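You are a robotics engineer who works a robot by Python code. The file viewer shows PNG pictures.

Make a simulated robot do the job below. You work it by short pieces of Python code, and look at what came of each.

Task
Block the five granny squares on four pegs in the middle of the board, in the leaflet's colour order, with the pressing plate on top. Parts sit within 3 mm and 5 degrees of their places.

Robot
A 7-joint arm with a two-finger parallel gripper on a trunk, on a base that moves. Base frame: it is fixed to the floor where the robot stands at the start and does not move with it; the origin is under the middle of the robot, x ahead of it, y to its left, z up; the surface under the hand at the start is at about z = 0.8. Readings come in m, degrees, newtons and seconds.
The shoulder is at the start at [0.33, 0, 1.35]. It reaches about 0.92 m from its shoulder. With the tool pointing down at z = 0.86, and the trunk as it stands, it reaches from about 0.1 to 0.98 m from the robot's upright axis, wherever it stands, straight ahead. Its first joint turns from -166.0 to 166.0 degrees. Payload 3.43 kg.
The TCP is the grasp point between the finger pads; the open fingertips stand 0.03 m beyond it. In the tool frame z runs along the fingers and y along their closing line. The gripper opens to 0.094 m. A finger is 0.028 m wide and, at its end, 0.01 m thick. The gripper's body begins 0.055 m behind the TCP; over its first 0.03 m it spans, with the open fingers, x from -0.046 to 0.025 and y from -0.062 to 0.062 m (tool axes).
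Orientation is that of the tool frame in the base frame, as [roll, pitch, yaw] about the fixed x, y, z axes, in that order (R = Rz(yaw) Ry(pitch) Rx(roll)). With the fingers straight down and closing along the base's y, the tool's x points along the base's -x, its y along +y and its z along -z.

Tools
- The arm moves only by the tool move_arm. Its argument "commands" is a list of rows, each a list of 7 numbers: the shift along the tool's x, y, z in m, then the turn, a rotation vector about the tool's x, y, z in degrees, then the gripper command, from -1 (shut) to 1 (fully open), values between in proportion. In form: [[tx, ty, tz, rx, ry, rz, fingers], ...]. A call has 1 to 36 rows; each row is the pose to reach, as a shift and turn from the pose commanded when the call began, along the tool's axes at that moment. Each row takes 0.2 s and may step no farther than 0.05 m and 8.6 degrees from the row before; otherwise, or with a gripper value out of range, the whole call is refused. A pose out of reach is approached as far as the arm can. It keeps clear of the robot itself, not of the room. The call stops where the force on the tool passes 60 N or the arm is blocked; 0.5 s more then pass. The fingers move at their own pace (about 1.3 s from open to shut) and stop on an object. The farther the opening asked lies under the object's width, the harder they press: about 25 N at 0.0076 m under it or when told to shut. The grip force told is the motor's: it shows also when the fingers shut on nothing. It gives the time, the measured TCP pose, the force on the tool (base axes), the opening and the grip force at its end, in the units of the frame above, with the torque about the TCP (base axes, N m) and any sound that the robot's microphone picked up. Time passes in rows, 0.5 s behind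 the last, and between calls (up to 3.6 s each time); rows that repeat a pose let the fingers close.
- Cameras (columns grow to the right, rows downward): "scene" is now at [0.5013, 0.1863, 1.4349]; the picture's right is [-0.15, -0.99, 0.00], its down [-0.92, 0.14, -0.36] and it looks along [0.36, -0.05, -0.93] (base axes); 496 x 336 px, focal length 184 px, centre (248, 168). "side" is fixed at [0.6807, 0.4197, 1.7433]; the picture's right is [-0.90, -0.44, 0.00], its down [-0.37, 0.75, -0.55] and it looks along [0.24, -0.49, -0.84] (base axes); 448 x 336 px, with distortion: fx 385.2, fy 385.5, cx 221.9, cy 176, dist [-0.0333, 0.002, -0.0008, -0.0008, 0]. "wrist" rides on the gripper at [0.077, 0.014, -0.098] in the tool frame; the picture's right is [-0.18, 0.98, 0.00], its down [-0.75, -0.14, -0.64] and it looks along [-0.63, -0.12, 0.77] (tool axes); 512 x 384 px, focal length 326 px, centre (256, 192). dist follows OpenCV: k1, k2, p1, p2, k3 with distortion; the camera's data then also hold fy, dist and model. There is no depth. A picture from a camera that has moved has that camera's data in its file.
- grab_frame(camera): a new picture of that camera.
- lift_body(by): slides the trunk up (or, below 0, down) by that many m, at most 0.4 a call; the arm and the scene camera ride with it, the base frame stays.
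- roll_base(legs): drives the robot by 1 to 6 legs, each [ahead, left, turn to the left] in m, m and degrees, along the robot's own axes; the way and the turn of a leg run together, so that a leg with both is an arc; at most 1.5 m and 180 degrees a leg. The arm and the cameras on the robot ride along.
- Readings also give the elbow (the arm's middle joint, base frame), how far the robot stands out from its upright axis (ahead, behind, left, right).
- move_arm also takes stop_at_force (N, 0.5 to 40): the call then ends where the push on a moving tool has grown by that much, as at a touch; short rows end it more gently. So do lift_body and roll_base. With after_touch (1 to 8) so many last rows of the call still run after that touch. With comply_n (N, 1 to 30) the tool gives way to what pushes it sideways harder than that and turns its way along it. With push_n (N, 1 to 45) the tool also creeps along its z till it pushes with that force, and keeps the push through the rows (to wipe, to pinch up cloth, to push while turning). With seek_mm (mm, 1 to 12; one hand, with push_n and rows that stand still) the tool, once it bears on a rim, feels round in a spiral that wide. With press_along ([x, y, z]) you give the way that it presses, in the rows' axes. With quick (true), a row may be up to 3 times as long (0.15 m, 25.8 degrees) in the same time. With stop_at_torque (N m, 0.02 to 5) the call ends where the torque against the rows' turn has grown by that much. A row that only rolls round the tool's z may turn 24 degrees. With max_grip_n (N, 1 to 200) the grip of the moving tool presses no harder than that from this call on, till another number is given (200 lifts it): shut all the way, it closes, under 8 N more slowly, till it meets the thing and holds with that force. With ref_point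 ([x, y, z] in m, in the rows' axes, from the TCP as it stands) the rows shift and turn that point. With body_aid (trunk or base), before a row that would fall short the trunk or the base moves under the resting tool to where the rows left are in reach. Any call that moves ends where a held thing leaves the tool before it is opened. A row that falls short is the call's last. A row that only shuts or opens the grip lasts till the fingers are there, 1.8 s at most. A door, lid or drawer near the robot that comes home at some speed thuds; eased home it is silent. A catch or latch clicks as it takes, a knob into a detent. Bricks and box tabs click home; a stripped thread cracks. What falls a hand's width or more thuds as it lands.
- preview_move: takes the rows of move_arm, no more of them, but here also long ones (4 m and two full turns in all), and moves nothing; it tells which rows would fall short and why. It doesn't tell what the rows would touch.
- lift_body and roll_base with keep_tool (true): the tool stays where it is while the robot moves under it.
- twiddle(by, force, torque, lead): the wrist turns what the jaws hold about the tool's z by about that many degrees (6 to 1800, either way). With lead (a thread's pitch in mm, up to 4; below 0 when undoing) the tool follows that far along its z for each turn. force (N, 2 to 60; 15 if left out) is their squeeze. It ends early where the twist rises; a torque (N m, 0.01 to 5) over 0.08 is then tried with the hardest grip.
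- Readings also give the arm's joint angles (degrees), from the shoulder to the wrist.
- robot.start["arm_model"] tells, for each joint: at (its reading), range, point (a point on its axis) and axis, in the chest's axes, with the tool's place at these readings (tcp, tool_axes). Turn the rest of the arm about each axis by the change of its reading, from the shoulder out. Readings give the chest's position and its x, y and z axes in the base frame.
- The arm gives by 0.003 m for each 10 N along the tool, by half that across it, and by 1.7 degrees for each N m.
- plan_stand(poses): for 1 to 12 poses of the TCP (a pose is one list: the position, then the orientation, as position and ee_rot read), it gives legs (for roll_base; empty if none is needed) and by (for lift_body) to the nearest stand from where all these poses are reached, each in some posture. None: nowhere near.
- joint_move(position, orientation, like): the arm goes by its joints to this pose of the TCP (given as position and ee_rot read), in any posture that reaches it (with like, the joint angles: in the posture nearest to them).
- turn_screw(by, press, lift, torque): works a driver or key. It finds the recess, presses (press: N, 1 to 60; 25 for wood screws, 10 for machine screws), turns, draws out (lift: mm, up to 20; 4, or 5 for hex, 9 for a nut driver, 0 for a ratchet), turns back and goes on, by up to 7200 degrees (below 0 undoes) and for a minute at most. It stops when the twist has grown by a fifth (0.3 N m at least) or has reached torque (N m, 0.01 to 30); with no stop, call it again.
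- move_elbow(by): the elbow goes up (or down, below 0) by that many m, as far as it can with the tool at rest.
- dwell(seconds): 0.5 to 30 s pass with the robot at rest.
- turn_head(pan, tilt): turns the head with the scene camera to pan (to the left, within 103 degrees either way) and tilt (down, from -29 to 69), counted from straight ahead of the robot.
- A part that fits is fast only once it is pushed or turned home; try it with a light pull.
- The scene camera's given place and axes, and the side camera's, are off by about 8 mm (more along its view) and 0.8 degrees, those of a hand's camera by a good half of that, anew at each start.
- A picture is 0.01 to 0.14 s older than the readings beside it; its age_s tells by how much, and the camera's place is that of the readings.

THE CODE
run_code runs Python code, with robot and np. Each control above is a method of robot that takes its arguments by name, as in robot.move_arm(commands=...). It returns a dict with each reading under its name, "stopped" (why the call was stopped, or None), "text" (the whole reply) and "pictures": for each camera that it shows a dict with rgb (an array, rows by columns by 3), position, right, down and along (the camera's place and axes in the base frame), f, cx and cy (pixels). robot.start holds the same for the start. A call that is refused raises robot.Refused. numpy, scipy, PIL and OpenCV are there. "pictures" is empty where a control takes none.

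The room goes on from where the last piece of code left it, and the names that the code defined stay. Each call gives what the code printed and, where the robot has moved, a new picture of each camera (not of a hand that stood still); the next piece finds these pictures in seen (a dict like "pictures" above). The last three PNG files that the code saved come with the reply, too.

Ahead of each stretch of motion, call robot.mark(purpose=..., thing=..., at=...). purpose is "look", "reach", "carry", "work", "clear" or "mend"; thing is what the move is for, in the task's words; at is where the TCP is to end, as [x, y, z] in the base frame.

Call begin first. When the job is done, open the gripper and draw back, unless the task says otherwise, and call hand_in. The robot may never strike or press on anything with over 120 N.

Request:
begin()

```text
The code runs in /workdir/runs/start0.
t: 0.0
position: [0.7093, 0.3687, 1.0625]
ee_rot: [180.0, 0.0, -180.0]
ft_force: [0.1, -1.2, 0.2]
torque: [0.0, 0.03, -0.03]
opening: 0.0939
finger_force: 0.1
joint angles: [-88.3, 75.5, 84.9, 82.8, -74.9, -93.1, 6.5]
elbow: [0.3787, 0.3607, 1.2592]
trunk travel left (down, up): [-0.545, 0.065]
robot x, y, heading: [0.0002, -0.0028, -0.3]
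stands out: [0.755, 0.45, 0.473, 0.29]
chest position: [0.3306, 0.0001, 1.3501]
chest axes: [[1.0, 0.0, -0.0002], [0.0, 1.0, -0.0002], [0.0002, 0.0002, 1.0]]
head pan, tilt: [-8.6, 68.8]
at 0 s; pictures: scene, wrist, side
```

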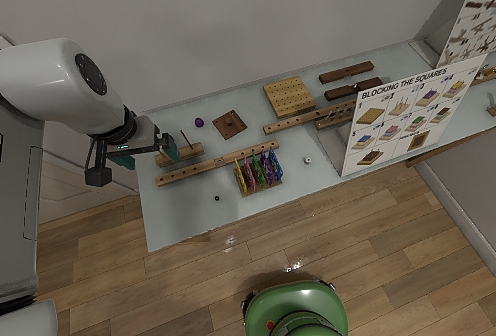

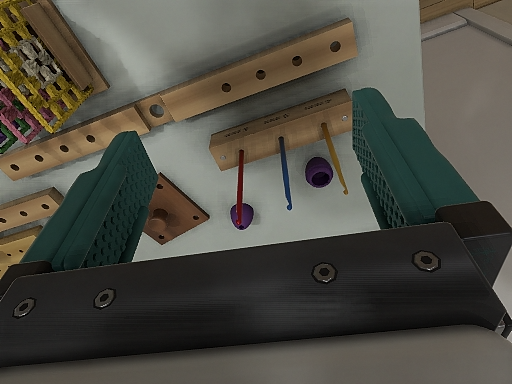

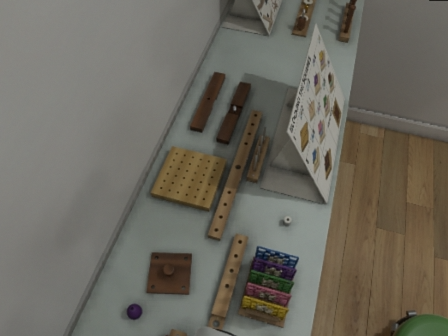

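```python
from PIL import Image
import json
print(robot.start.keys())
for k,v in robot.start.items():
    if k!='pictures': print(k, v)
for k,p in robot.start['pictures'].items():
    print(k,{a:(b if a!='rgb' else b.shape) for a,b in p.items()})
def up(img,box=None,s=3,name='a.png'):
    im=Image.fromarray(img)
    if box: im=im.crop(box)
    im=im.resize((int(im.width*s),int(im.height*s)),Image.LANCZOS); im.save(name)
P=robot.start['pictures']
up(P['scene']['rgb'],(130,30,496,260),4,'a.png')
up(P['side']['rgb'],(100,0,400,336),4,'b.png')
up(P['scene']['rgb'],(330,50,496,190),8,'c.png')
```

```text
dict_keys(['stopped', 'text', 't', 'position', 'ee_rot', 'ft_force', 'torque', 'opening', 'finger_force', 'joint angles', 'elbow', 'trunk travel left (down, up)', 'robot x, y, heading', 'stands out', 'chest position', 'chest axes', 'head pan, tilt', 'pictures', 'arm_model'])
stopped None
text t: 0.0
position: [0.7093, 0.3687, 1.0625]
ee_rot: [180.0, 0.0, -180.0]
ft_force: [0.1, -1.2, 0.2]
torque: [0.0, 0.03, -0.03]
opening: 0.0939
finger_force: 0.1
joint angles: [-88.3, 75.5, 84.9, 82.8, -74.9, -93.1, 6.5]
elbow: [0.3787, 0.3607, 1.2592]
trunk travel left (down, up): [-0.545, 0.065]
robot x, y, heading: [0.0002, -0.0028, -0.3]
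stands out: [0.755, 0.45, 0.473, 0.29]
chest position: [0.3306, 0.0001, 1.3501]
chest axes: [[1.0, 0.0, -0.0002], [0.0, 1.0, -0.0002], [0.0002, 0.0002, 1.0]]
head pan, tilt: [-8.6, 68.8]
t 0.0
position [0.7093, 0.3687, 1.0625]
ee_rot [180.0, 0.0, -180.0]
ft_force [0.1, -1.2, 0.2]
torque [0.0, 0.03, -0.03]
opening 0.0939
finger_force 0.1
joint angles [-88.3, 75.5, 84.9, 82.8, -74.9, -93.1, 6.5]
elbow [0.3787, 0.3607, 1.2592]
trunk travel left (down, up) [-0.545, 0.065]
robot x, y, heading [0.0002, -0.0028, -0.3]
stands out [0.755, 0.45, 0.473, 0.29]
chest position [0.3306, 0.0001, 1.3501]
chest axes [[1.0, 0.0, -0.0002], [0.0, 1.0, -0.0002], [0.0002, 0.0002, 1.0]]
head pan, tilt [-8.6, 68.8]
arm_model {'at': [-88.25, 75.47, 84.88, 82.81, -74.93, -93.13, 6.48], 'range': [[-164.0, 164.0], [-66.0, 124.0], [-147.0, 147.0], [2.0, 147.0], [-164.0, 164.0], [-115.0, 115.0], [-172.0, 172.0]], 'point': [[-0.0002, -0.0002, 0.1003], [-0.0002, -0.0002, 0.0003], [0.0031, 0.1075, -0.0276], [0.0481, 0.3585, -0.0895], [0.149, 0.4064, -0.0935], [0.3783, 0.3676, -0.0813], [0.3783, 0.3676, -0.1513]], 'axis': [[0.0002, 0.0002, -1.0], [0.9995, -0.0305, 0.0001], [0.0295, 0.9676, -0.2507], [0.0818, -0.2523, -0.9642], [0.9921, 0.1132, 0.0545], [0.1134, -0.9935, -0.0001], [-0.0001, 0.0001, -1.0]], 'slides': [False, False, False, False, False, False, False], 'tcp': [0.3782, 0.3676, -0.2863], 'tool_axes': [[-1.0, -0.0005, 0.0001], [-0.0005, 1.0, 0.0001], [-0.0001, 0.0001, -1.0]]}
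scene {'position': array([0.5013, 0.1863, 1.4349]), 'right': array([-1.502e-01, -9.887e-01,  2.000e-04]), 'down': array([-0.9215,  0.1399, -0.3622]), 'along': array([ 0.3581, -0.0546, -0.9321]), 'f': 184.1, 'cx': 248.0, 'cy': 168.0, 'age_s': 0.095, 'rgb': (336, 496, 3)}
wrist {'position': array([0.6342, 0.3819, 1.1616]), 'right': array([ 1.842e-01,  9.829e-01, -3.000e-04]), 'down': array([ 0.7535, -0.1409,  0.6423]), 'along': array([ 0.6312, -0.1185, -0.7665]), 'f': 326.3, 'cx': 256.0, 'cy': 192.0, 'age_s': 0.102, 'rgb': (384, 512, 3)}
side {'position': array([0.6807, 0.4197, 1.7433]), 'right': array([-0.8969, -0.4422,  0.    ]), 'down': array([-0.37  ,  0.7506, -0.5474]), 'along': array([ 0.2421, -0.491 , -0.8368]), 'f': 385.2, 'cx': 221.9, 'cy': 176.0, 'fy': 385.5, 'dist': array([-0.0333,  0.002 , -0.0008, -0.0008,  0.    ]), 'model': 'radial', 'age_s': 0.113, 'rgb': (336, 448, 3)}
at 0 s; pictures: a.png, b.png, c.png
```

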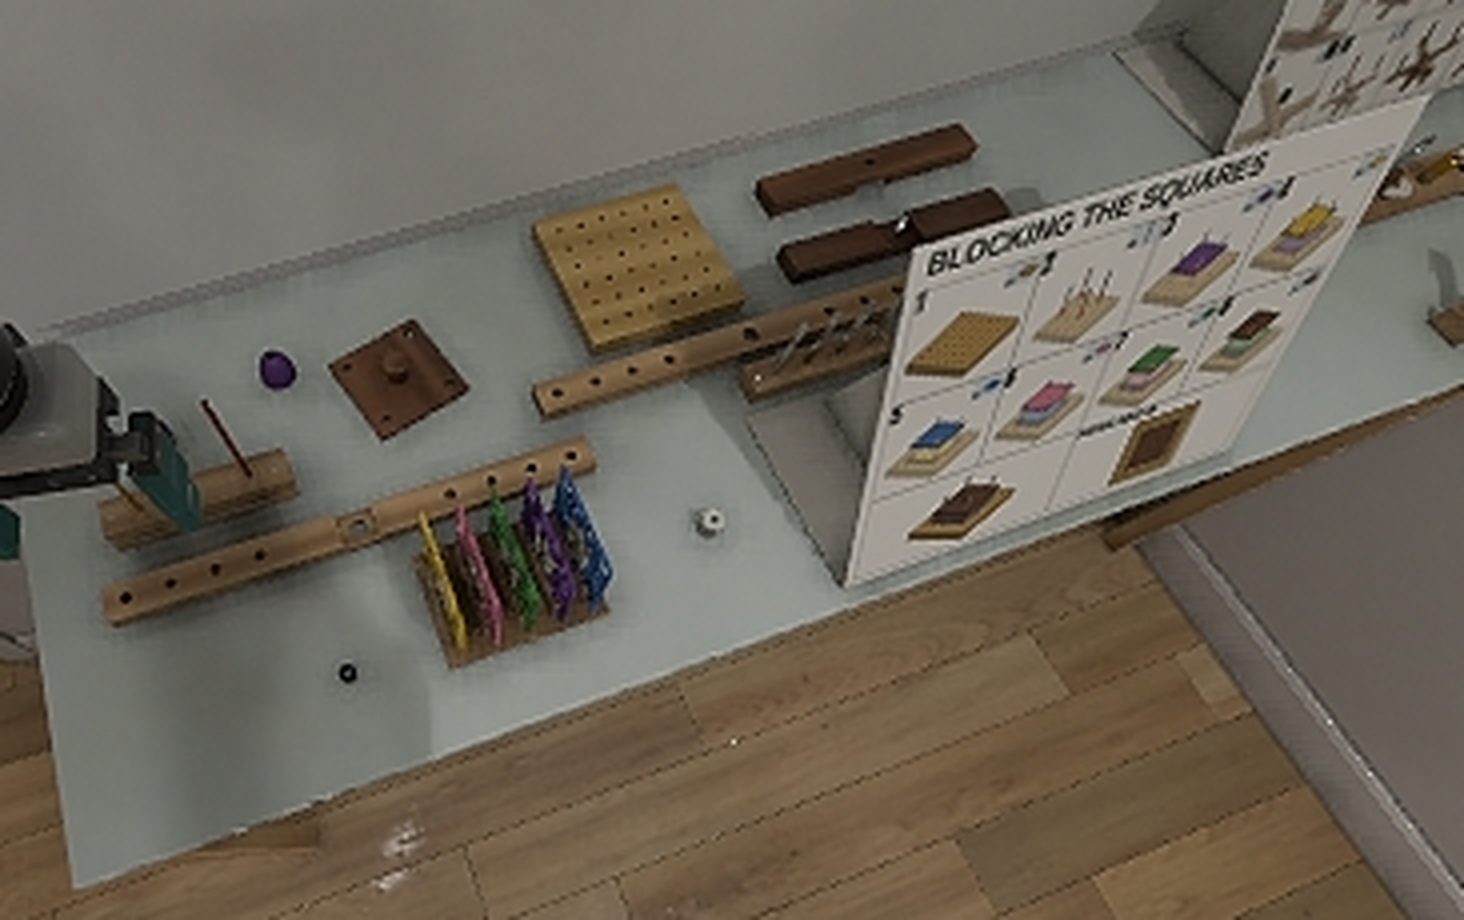

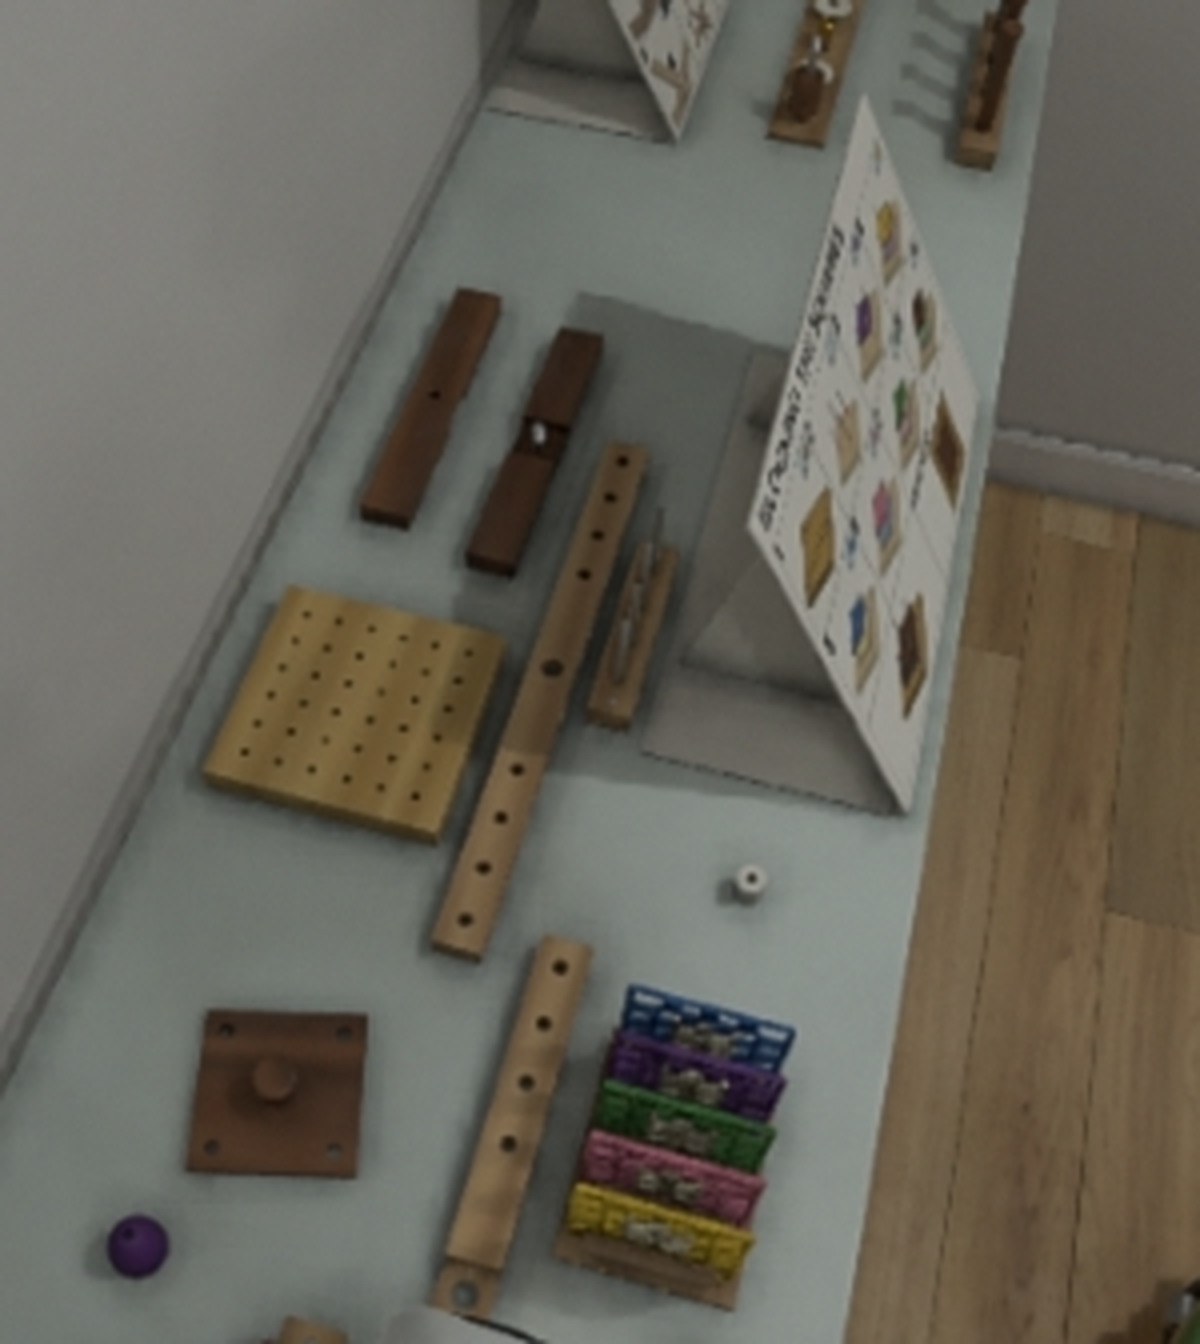

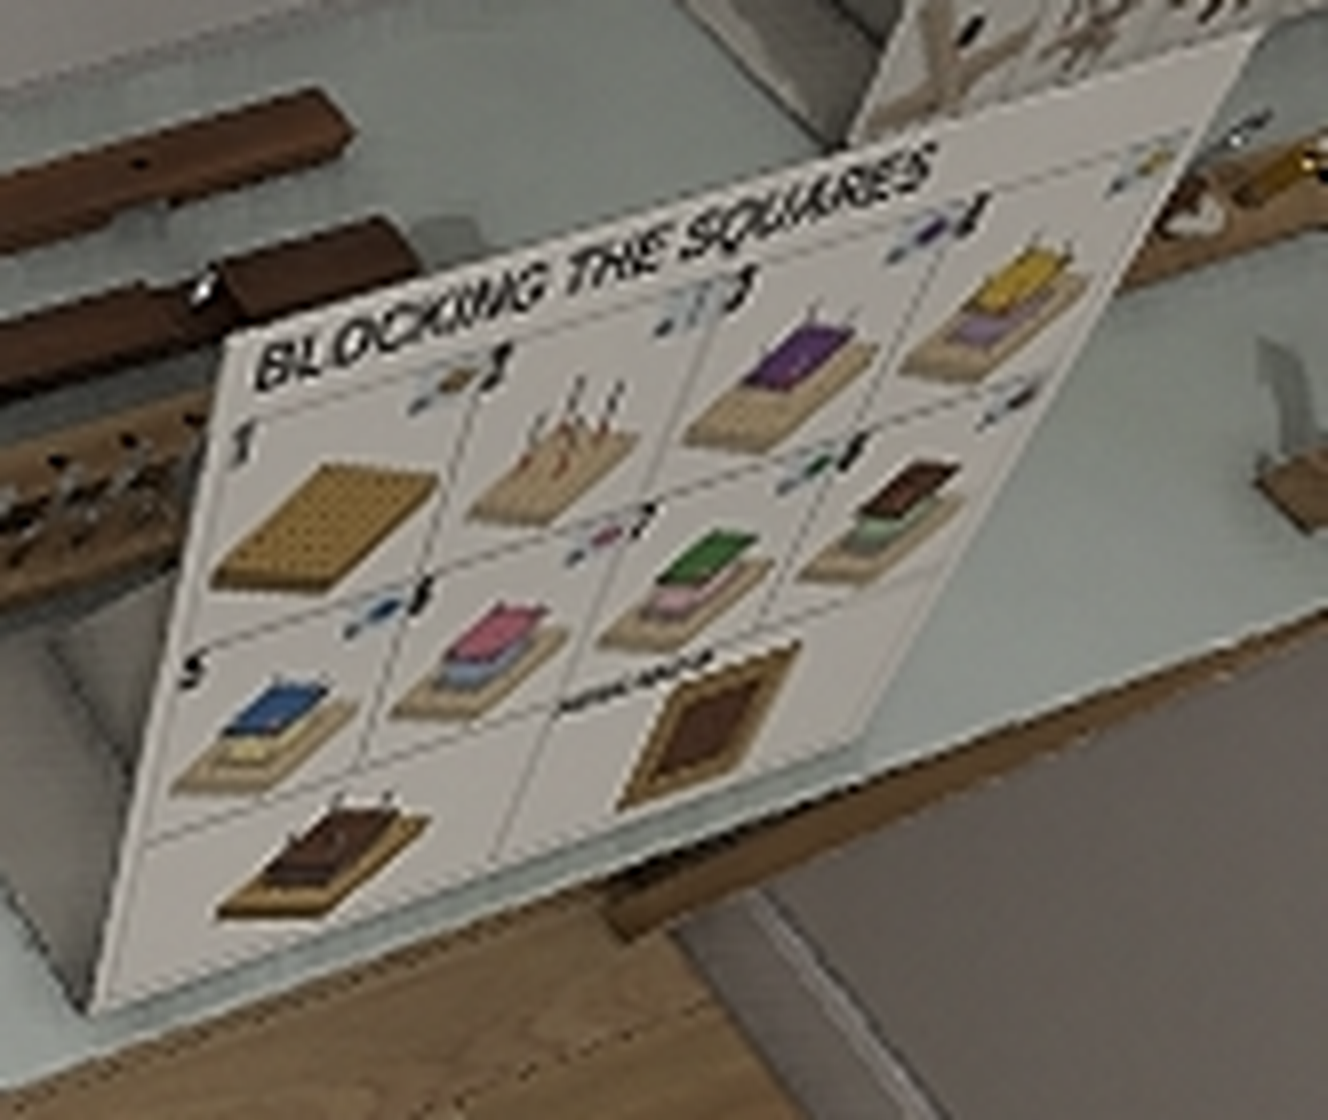

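```python
import cv2
from scipy.spatial.transform import Rotation as Rot
def grab(cam,n=1):
    acc=None
    for i in range(n):
        r=robot.grab_frame(camera=cam)
        p=r['pictures'][cam]
        acc=p['rgb'].astype(float) if acc is None else acc+p['rgb']
    p=dict(p); p['rgb']=np.clip(acc/n+.5,0,255).astype(np.uint8); p['rgbf']=acc/n
    return p
def ray(p,u,v):
    if 'dist' in p:
        K=np.array([[p['f'],0,p['cx']],[0,p['fy'],p['cy']],[0,0,1.]])
        x,y=cv2.undistortPoints(np.array([[[u,v]]],float),K,np.array(p['dist'],float))[0,0]
    else:
        x,y=(u-p['cx'])/p['f'],(v-p['cy'])/p['f']
    d=np.array(p['along'])+x*np.array(p['right'])+y*np.array(p['down'])
    return np.array(p['position']),d/np.linalg.norm(d)
def onz(p,u,v,z):
    o,d=ray(p,u,v); return o+d*(z-o[2])/d[2]
def proj(p,X):
    X=np.atleast_2d(X)-np.array(p['position'])
    z=X@np.array(p['along']); x=X@np.array(p['right'])/z; y=X@np.array(p['down'])/z
    if 'dist' in p:
        k1,k2,p1,p2,k3=p['dist']; r2=x*x+y*y; c=1+k1*r2+k2*r2*r2+k3*r2**3
        x,y=x*c+2*p1*x*y+p2*(r2+2*x*x), y*c+p1*(r2+2*y*y)+2*p2*x*y
    return np.c_[x*p['f']+p['cx'],y*p.get('fy',p['f'])+p['cy']]
def tri(obs):
    A=np.zeros((3,3));b=np.zeros(3)
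    rs=[ray(*o) for o in obs]
    for o,d in rs:
        M=np.eye(3)-np.outer(d,d);A+=M;b+=M@o
    X=np.linalg.solve(A,b)
    return X,[round(float(np.linalg.norm((np.eye(3)-np.outer(d,d))@(X-o))),4) for o,d in rs]
def zoom(p,box,s,name,gain=1.0,grid=10,pts=None):
    from PIL import ImageDraw
    img=p['rgbf'] if 'rgbf' in p else p['rgb'].astype(float)
    img=np.clip(255*(img/255)**(1/gain),0,255).astype(np.uint8)
    im=Image.fromarray(img).crop(box); im=im.resize((int(im.width*s),int(im.height*s)),Image.BICUBIC)
    d=ImageDraw.Draw(im)
    if grid:
        for u in range(int(np.ceil(box[0]/grid))*grid,box[2],grid):
            x=(u-box[0]+.5)*s; d.line([(x,0),(x,8)],fill=(255,255,0)); d.text((x+2,8),str(u),fill=(255,255,0))
        for v in range(int(np.ceil(box[1]/grid))*grid,box[3],grid):
            y=(v-box[1]+.5)*s; d.line([(0,y),(8,y)],fill=(255,255,0)); d.text((10,y-4),str(v),fill=(255,255,0))
    if pts is not None:
        for u,v in pts:
            x=(u-box[0]+.5)*s;y=(v-box[1]+.5)*s
            d.line([(x-4,y),(x+4,y)],fill=(255,0,0));d.line([(x,y-4),(x,y+4)],fill=(255,0,0))
    im.save(name)
S0=grab('scene',12);D0=grab('side',12);W0=grab('wrist',6)
zoom(S0,(250,60,400,170),9,'a.png',1.3)
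zoom(D0,(140,90,310,250),8,'b.png',1.4)
zoom(D0,(130,230,310,336),8,'c.png',1.4)
```

```text
at 0 s; pictures: a.png, b.png, c.png
```

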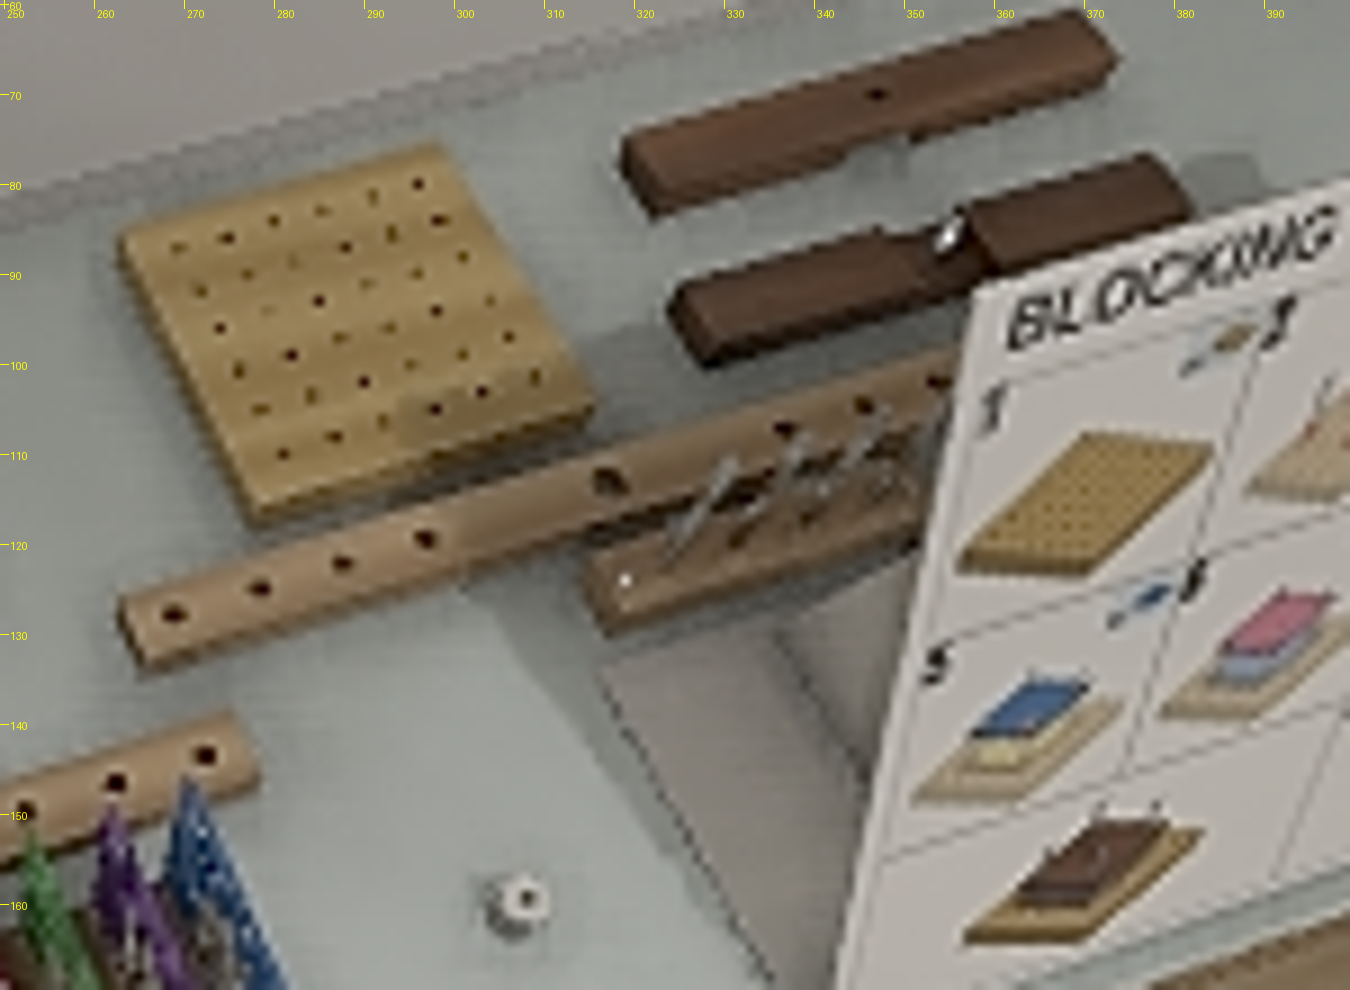

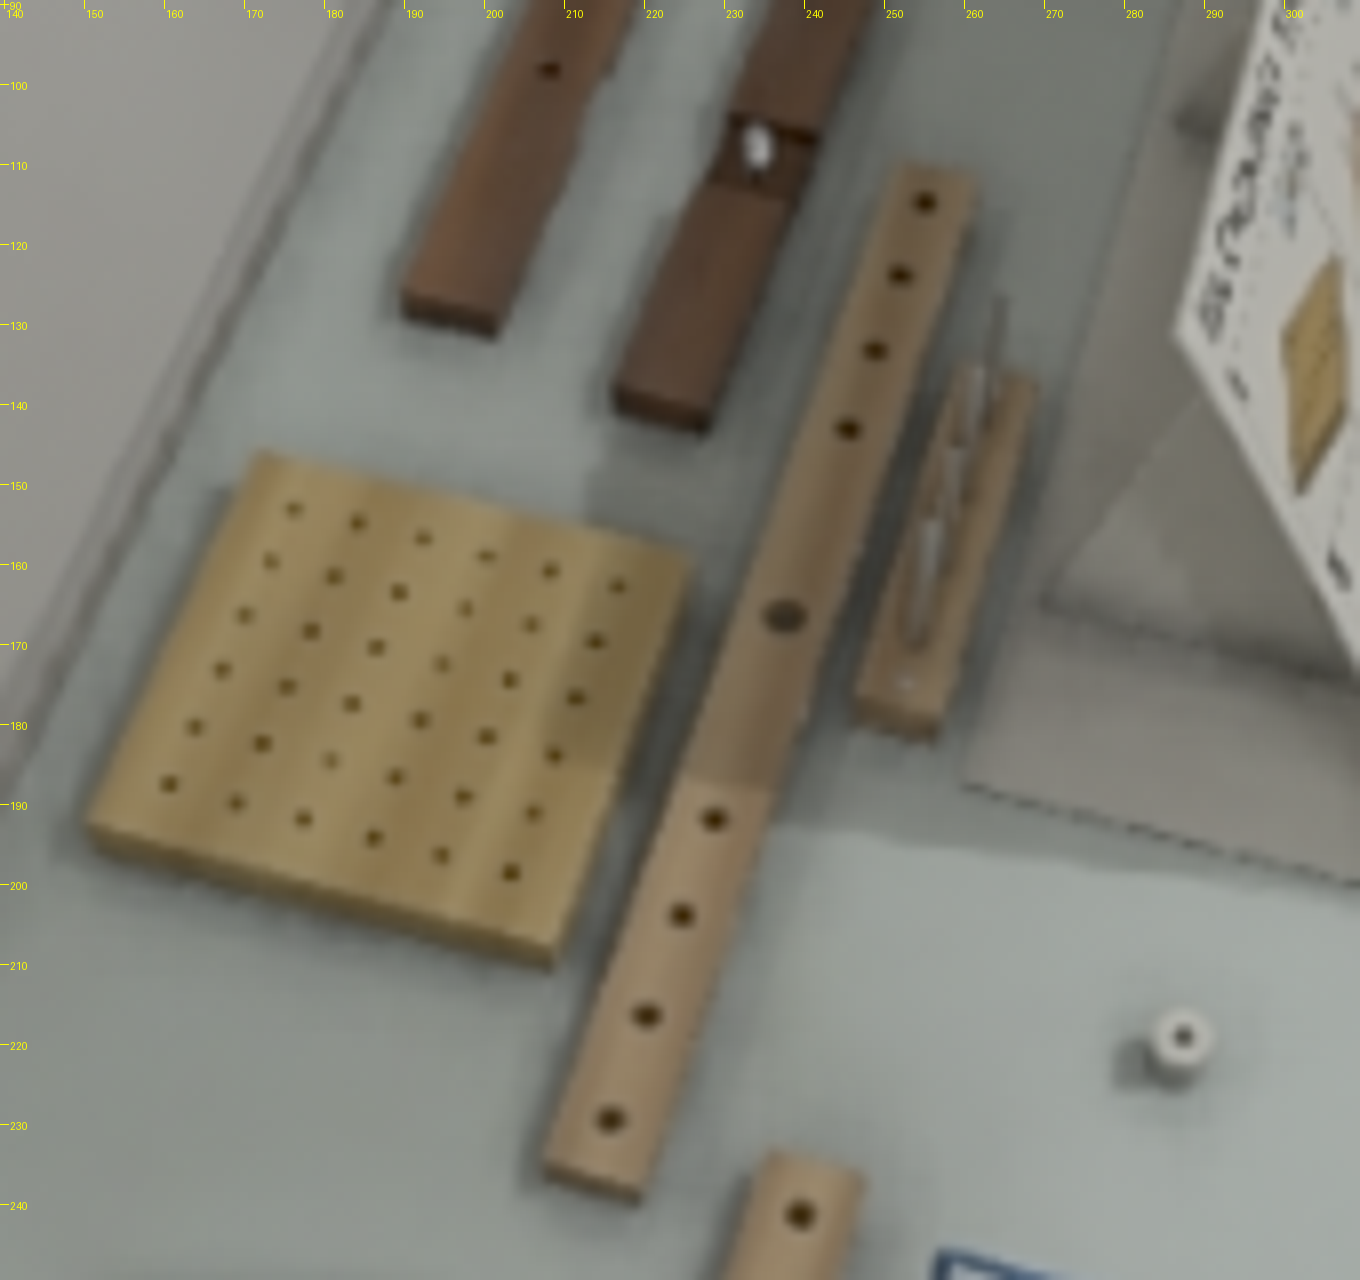

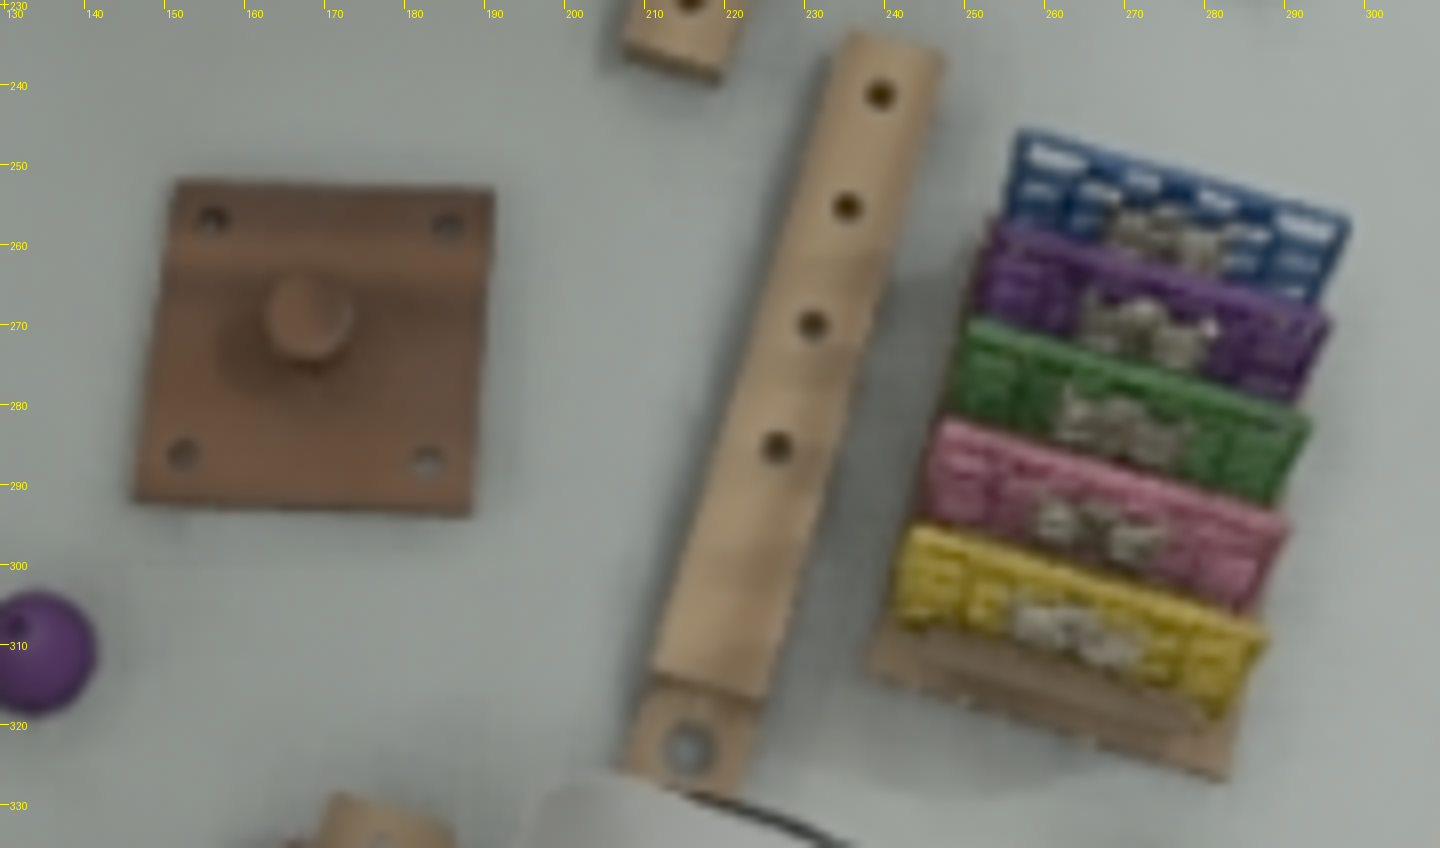

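```python
np.set_printoptions(precision=4,suppress=True,linewidth=160)
pairs={'board h far-left':((269.3,87),(160.6,187.4)),'board h far-right':((296,80),(176.2,153.1)),
'board h near-left':((281,110),(203.3,198.5)),'board h near-right':((309,101.3),(216.7,162.6)),
'bar h':((268.9,127.7),(215.8,229.3)),'bar2 h':((272.4,143.4),(239.5,241.3)),
'spool':((308,159.3),(287.5,219)),'rack screw':((319,124),(252.8,175)),'peg1 top':((330.7,110.7),(256.2,154.5)),'peg1 bot':((324,122),(254,170)),
'peg2top':((338.5,108),(259.2,145)),'peg3top':((347,105),(261.7,136)),
'leaf top left':((358,91.5),(286.5,131.5)),'leaf bot left':((341.3,176.3),(326.5,202.7)),'leaf top right':((487.5,54),(316,24)),'leaf bot right':((438,143),(344.5,101)),
'leaf foot back':((316.5,134),(259.7,187.7)),'blue top far':((270.5,146),(257,246)),'blue top near':((282.5,175),(298,257)),
'yellow top far':((235.7,158),(243.5,295.3)),'yellow top near':((246,190),(288,309)),'plate knob':((229,121.5),(168,269)),
}
for k,(a,b) in pairs.items():
    X,e=tri([(S0,*a),(D0,*b)]);print(k,X,e)
zoom(S0,(195,100,320,210),10,'a.png',1.3)
zoom(W0,(0,0,256,256),5,'b.png',1.3,20)
# rectify the leaflet
src=np.float32([[358,91.5],[487.5,54],[438,143],[341.3,176.3]])
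H=cv2.getPerspectiveTransform(src,np.float32([[0,0],[1400,0],[1400,1000],[0,1000]]))
Image.fromarray(cv2.warpPerspective(S0['rgb'],H,(1400,1000),flags=cv2.INTER_CUBIC)).save('c.png')
```

```text
board h far-left [1.0705 0.007  0.849 ] [0.0046, 0.0046]
board h far-right [ 1.0904 -0.1115  0.8497] [0.0049, 0.0049]
board h near-left [ 0.9518 -0.0164  0.8453] [0.0038, 0.0038]
board h near-right [ 0.9703 -0.1325  0.8528] [0.0037, 0.0037]
bar h [0.8828 0.0456 0.8384] [0.0028, 0.0028]
bar2 h [0.815  0.0464 0.8357] [0.0015, 0.0015]
spool [ 0.728  -0.0606  0.8479] [0.0008, 0.0008]
rack screw [ 0.8628 -0.1418  0.85  ] [0.003, 0.003]
peg1 top [ 0.8666 -0.1598  0.9196] [0.0042, 0.0042]
peg1 bot [ 0.8669 -0.1601  0.8512] [0.0011, 0.0011]
peg2top [ 0.8709 -0.1882  0.9237] [0.0052, 0.0052]
peg3top [ 0.8768 -0.219   0.9257] [0.0044, 0.0044]
leaf top left [ 0.795  -0.133   1.0838] [0.0024, 0.0024]
leaf bot left [ 0.6518 -0.1576  0.8408] [0.0003, 0.0003]
leaf top right [ 0.8588 -0.5166  1.0915] [0.0051, 0.0051]
leaf bot right [ 0.7135 -0.5197  0.8644] [0.0008, 0.0008]
leaf foot back [ 0.8341 -0.1298  0.8258] [0.0004, 0.0004]
blue top far [0.7617 0.0744 0.9218] [0.0011, 0.0011]
blue top near [0.6674 0.0531 0.9073] [0.0026, 0.0026]
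yellow top far [0.743  0.1872 0.91  ] [0.0017, 0.0017]
yellow top near [0.6437 0.1681 0.8902] [0.0042, 0.0042]
plate knob [0.9396 0.1913 0.832 ] [0.0047, 0.0047]
at 0 s; pictures: a.png, b.png, c.png
```

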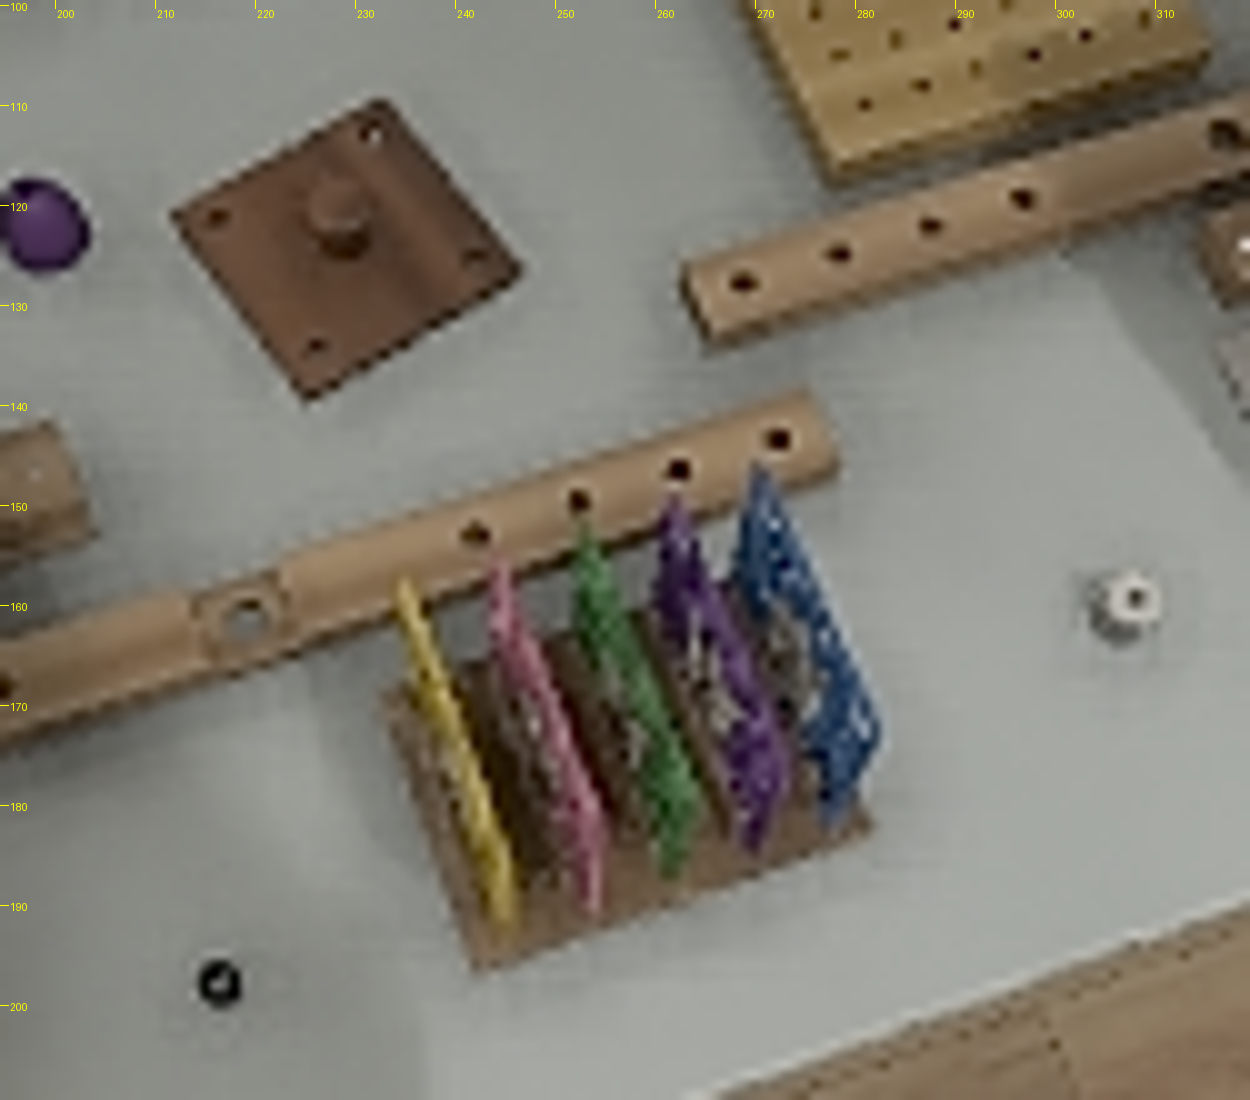

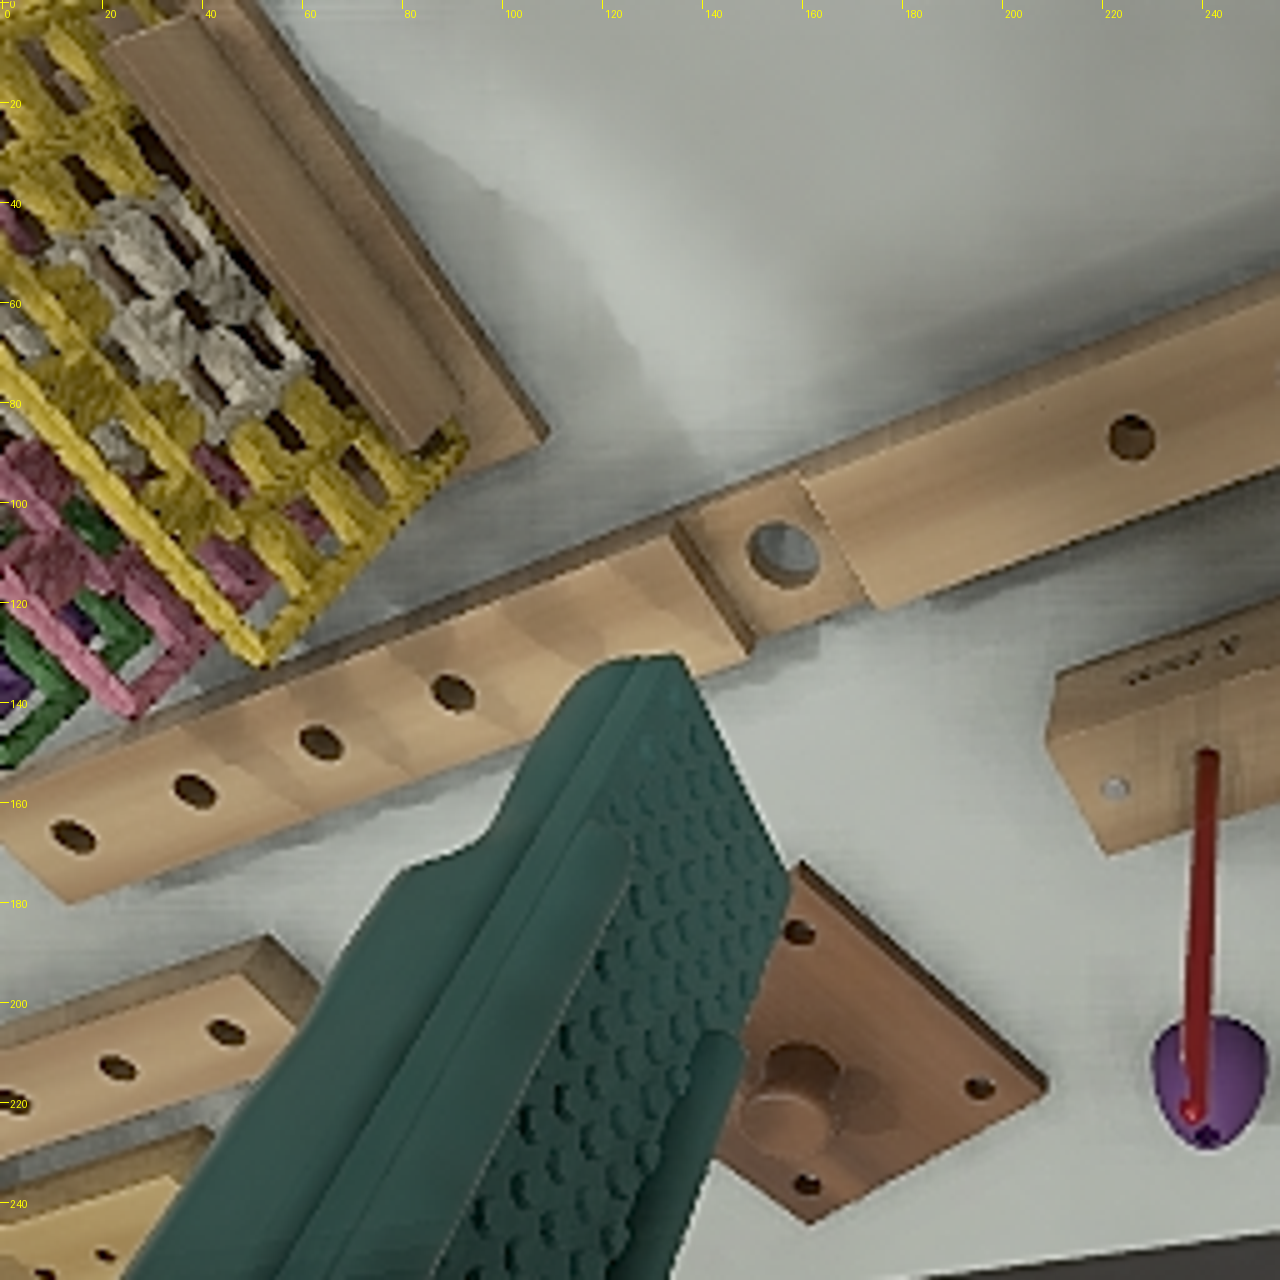

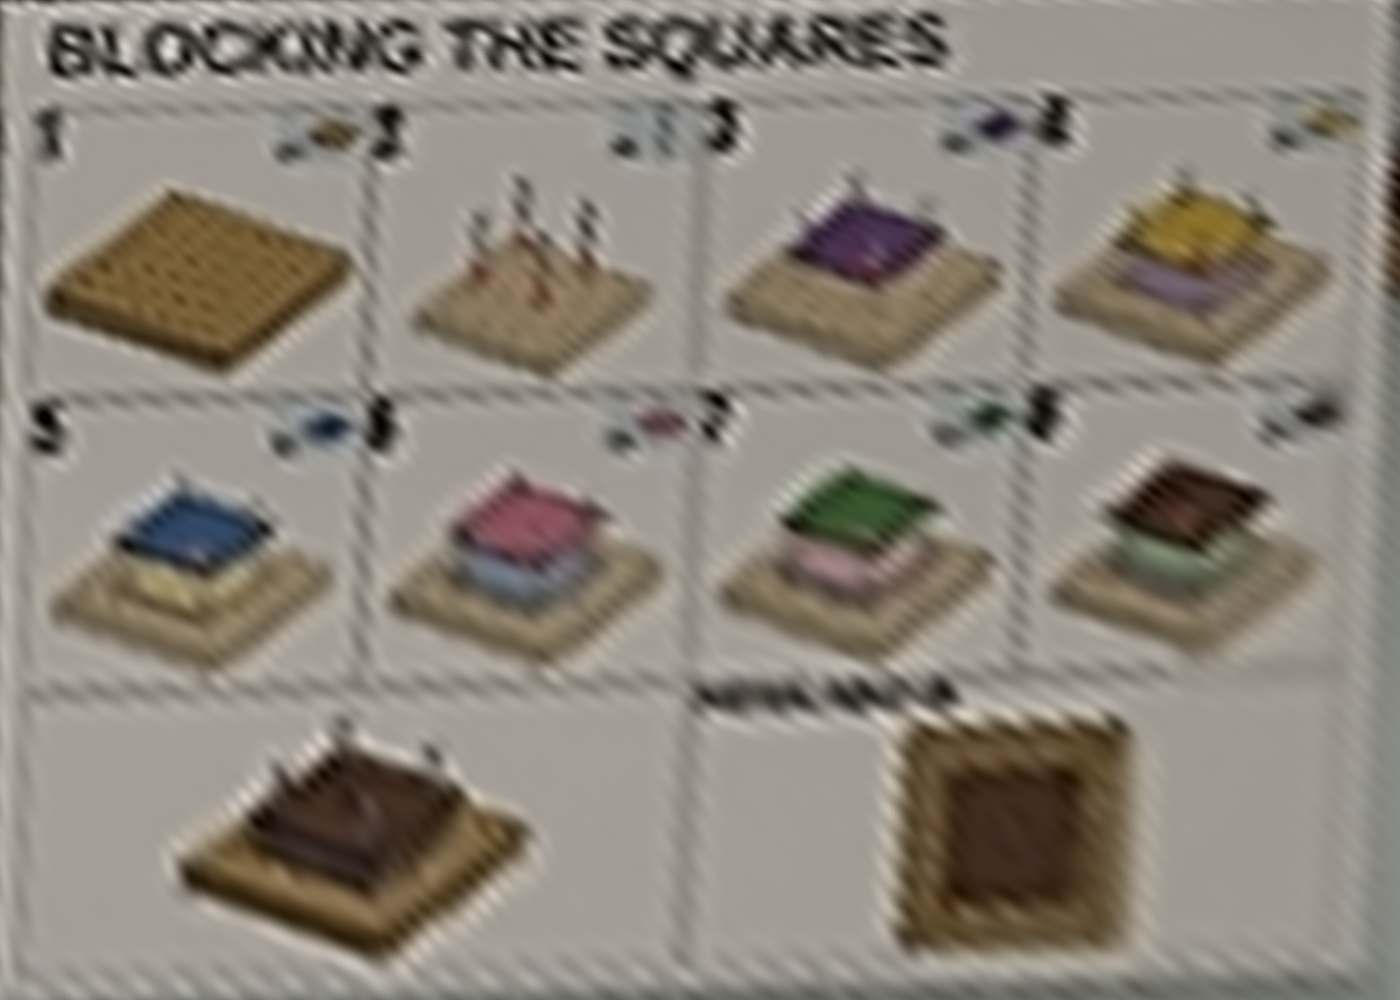

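```python
from scipy.optimize import least_squares
def adj(p,d):
    # d: 3 shift, 3 rotvec (rad) in the camera's own axes
    Rm=np.c_[p['right'],p['down'],p['along']]
    U,_,Vt=np.linalg.svd(Rm);Rm=U@Vt
    q=dict(p);q['position']=np.array(p['position'])+Rm@d[:3]
    R2=Rm@Rot.from_rotvec(d[3:6]).as_matrix()
    q['right'],q['down'],q['along']=R2.T
    return q
obs={'bhFL':{'S':(269.3,87),'D':(160.6,187.4)},'bhFR':{'S':(296,80),'D':(176.2,153.1)},'bhNL':{'S':(281,110),'D':(203.3,198.5),'W':(20.6,250.4)},'bhNR':{'S':(309,101.3),'D':(216.7,162.6)},
'b1':{'S':(268.9,127.7),'D':(215.8,229.3),'W':(44.8,205.9)},'b2':{'S':(278.5,124.8),'D':(220.3,216.3),'W':(23,213)},'b3':{'S':(287.6,122),'D':(224.7,203.8)},'b4':{'S':(296.8,119.4),'D':(228.8,191.8)},
'b5':{'S':(336.8,107.2),'D':(245.6,143)},'b6':{'S':(345.5,104.5),'D':(248.9,133.2)},'b7':{'S':(353.8,102),'D':(252,123.8)},
'c1':{'S':(272.4,143.4),'D':(239.5,241.3),'W':(14.3,166.8)},'c2':{'S':(262.4,146.4),'D':(235.4,255.3),'W':(38.5,157.7)},'c3':{'S':(252.4,149.5),'D':(231.1,270),'W':(63.8,148.1)},'c4':{'S':(242,152.9),'D':(226.6,285.3),'W':(90.2,138.1)},
'p1':{'S':(216.3,121.2),'D':(152.2,286.2),'W':(195.5,217.1)},'p2':{'S':(231.7,112.6),'D':(156,256.8),'W':(161,236.4)},'p3':{'S':(226.2,134),'D':(182.9,287.1),'W':(159.4,185.9)},'p4':{'S':(242,125),'D':(185.5,257.5)},
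'knob':{'S':(228.5,120.3),'D':(168,269),'W':(157,224)},
'spool':{'S':(308,159.3),'D':(287.5,219)},'dark':{'S':(347,70),'D':(208.1,98.1)},
'yTF':{'S':(235,157.3),'D':(243.2,295.2),'W':(52,132.5)},'rackFL':{'S':(232.7,169),'D':(238,314),'W':(109.3,86)},'rackNL':{'S':(242.3,196.7),'D':(282.7,327)},
'pTF':{'S':(244,154.5),'D':(247,282),'W':(26.5,143)},
'peg1':{'S':(330.7,110.7),'D':(256.2,154.5)},'screw':{'S':(319,124),'D':(252.8,175)},
'LTL':{'S':(358,91.5),'D':(286.5,131.5)},'LBL':{'S':(341.3,176.3),'D':(326.5,202.7)},'LTR':{'S':(487.5,54),'D':(316,24)},'LFB':{'S':(316.5,134),'D':(259.7,187.7)},
}
C={'S':S0,'D':D0,'W':W0};names=list(obs)
X0=np.array([tri([(C[c],*uv) for c,uv in obs[k].items()])[0] for k in names])
def res(x):
    cs={c:adj(C[c],x[6*i:6*i+6]) for i,c in enumerate('SDW')};X=x[18:].reshape(-1,3);r=[]
    for k,Xk in zip(names,X):
        for c,uv in obs[k].items(): r+=list((proj(cs[c],Xk)[0]-uv)/0.4)
    for i,s in enumerate([1,1,.55]):
        r+=list(x[6*i:6*i+3]/(0.005*s))+list(x[6*i+3:6*i+6]/(0.009*s))
    g=dict(zip(names,X))
    for grp in (['bhFL','bhFR','bhNL','bhNR'],['b1','b2','b3','b4','b5','b6','b7','c1','c2','c3','c4'],['p1','p2','p3','p4']):
        z=np.array([g[k][2] for k in grp]);r+=list((z-z.mean())/0.0005)
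    return np.array(r)
sol=least_squares(res,np.r_[np.zeros(18),X0.ravel()],loss='soft_l1')
print(sol.x[:18].reshape(3,6))
G=dict(zip(names,sol.x[18:].reshape(-1,3)))
for k in names: print(k,G[k])
Sa,Da,Wa=[adj(C[c],sol.x[6*i:6*i+6]) for i,c in enumerate('SDW')]
print(np.linalg.norm(G['bhFL']-G['bhFR'])/5,np.linalg.norm(G['bhFL']-G['bhNL'])/5,np.linalg.norm(G['p1']-G['p2']),np.linalg.norm(G['p1']-G['p3']))
zt=G['LFB'][2]
for k,uv in {'table near-left':(148.5,251.5),'table near':(342,179),'table far':(250,88),'table far-left':(141,114),'base front':(292,281)}.items():
    print(k,onz(Sa,*uv,zt if 'table' in k else 0.3))
```

```text
[[ 0.0064  0.0011  0.0013  0.0015  0.0111  0.0144]
 [ 0.     -0.0004  0.0014  0.0063 -0.0004 -0.0048]
 [ 0.0017  0.0004 -0.0006 -0.0015  0.0042  0.0006]]
bhFL [ 1.081  -0.0106  0.8368]
bhFR [ 1.102  -0.1325  0.8368]
bhNL [ 0.9513 -0.0368  0.8372]
bhNR [ 0.9801 -0.1551  0.8368]
b1 [0.8929 0.0261 0.8131]
b2 [ 0.8998 -0.0139  0.8131]
b3 [ 0.9063 -0.0543  0.8132]
b4 [ 0.9129 -0.0942  0.8132]
b5 [ 0.9436 -0.2745  0.8132]
b6 [ 0.9507 -0.3148  0.8132]
b7 [ 0.9577 -0.3545  0.8132]
c1 [0.8223 0.0283 0.8132]
c2 [0.8153 0.068  0.8132]
c3 [0.8081 0.1077 0.8132]
c4 [0.8009 0.1476 0.8132]
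p1 [0.9658 0.2285 0.8012]
p2 [0.9978 0.1599 0.8012]
p3 [0.8969 0.1965 0.8012]
p4 [0.9296 0.1268 0.8013]
knob [0.9465 0.1792 0.8253]
spool [ 0.7332 -0.0855  0.8185]
dark [ 1.1312 -0.3862  0.8201]
yTF [0.7468 0.1769 0.9023]
rackFL [0.7486 0.1934 0.7989]
rackNL [0.6411 0.1733 0.7958]
pTF [0.7525 0.1471 0.9019]
peg1 [ 0.878  -0.192   0.8909]
screw [ 0.8742 -0.173   0.8185]
LTL [ 0.8022 -0.1595  1.0656]
LBL [ 0.6542 -0.1925  0.8012]
LTR [ 0.8704 -0.5738  1.0678]
LFB [ 0.844  -0.1593  0.7937]
0.024751823705241517 0.026459308996367538 0.07576924788396966 0.07595582329199367
table near-left [0.5181 0.4925 0.7937]
table near [ 0.646  -0.1967  0.7937]
table far [1.1242 0.0615 0.7937]
table far-left [1.0595 0.5371 0.7937]
base front [ 0.2579 -0.0231  0.3   ]
at 0 s; pictures: none, as the robot has not moved
```

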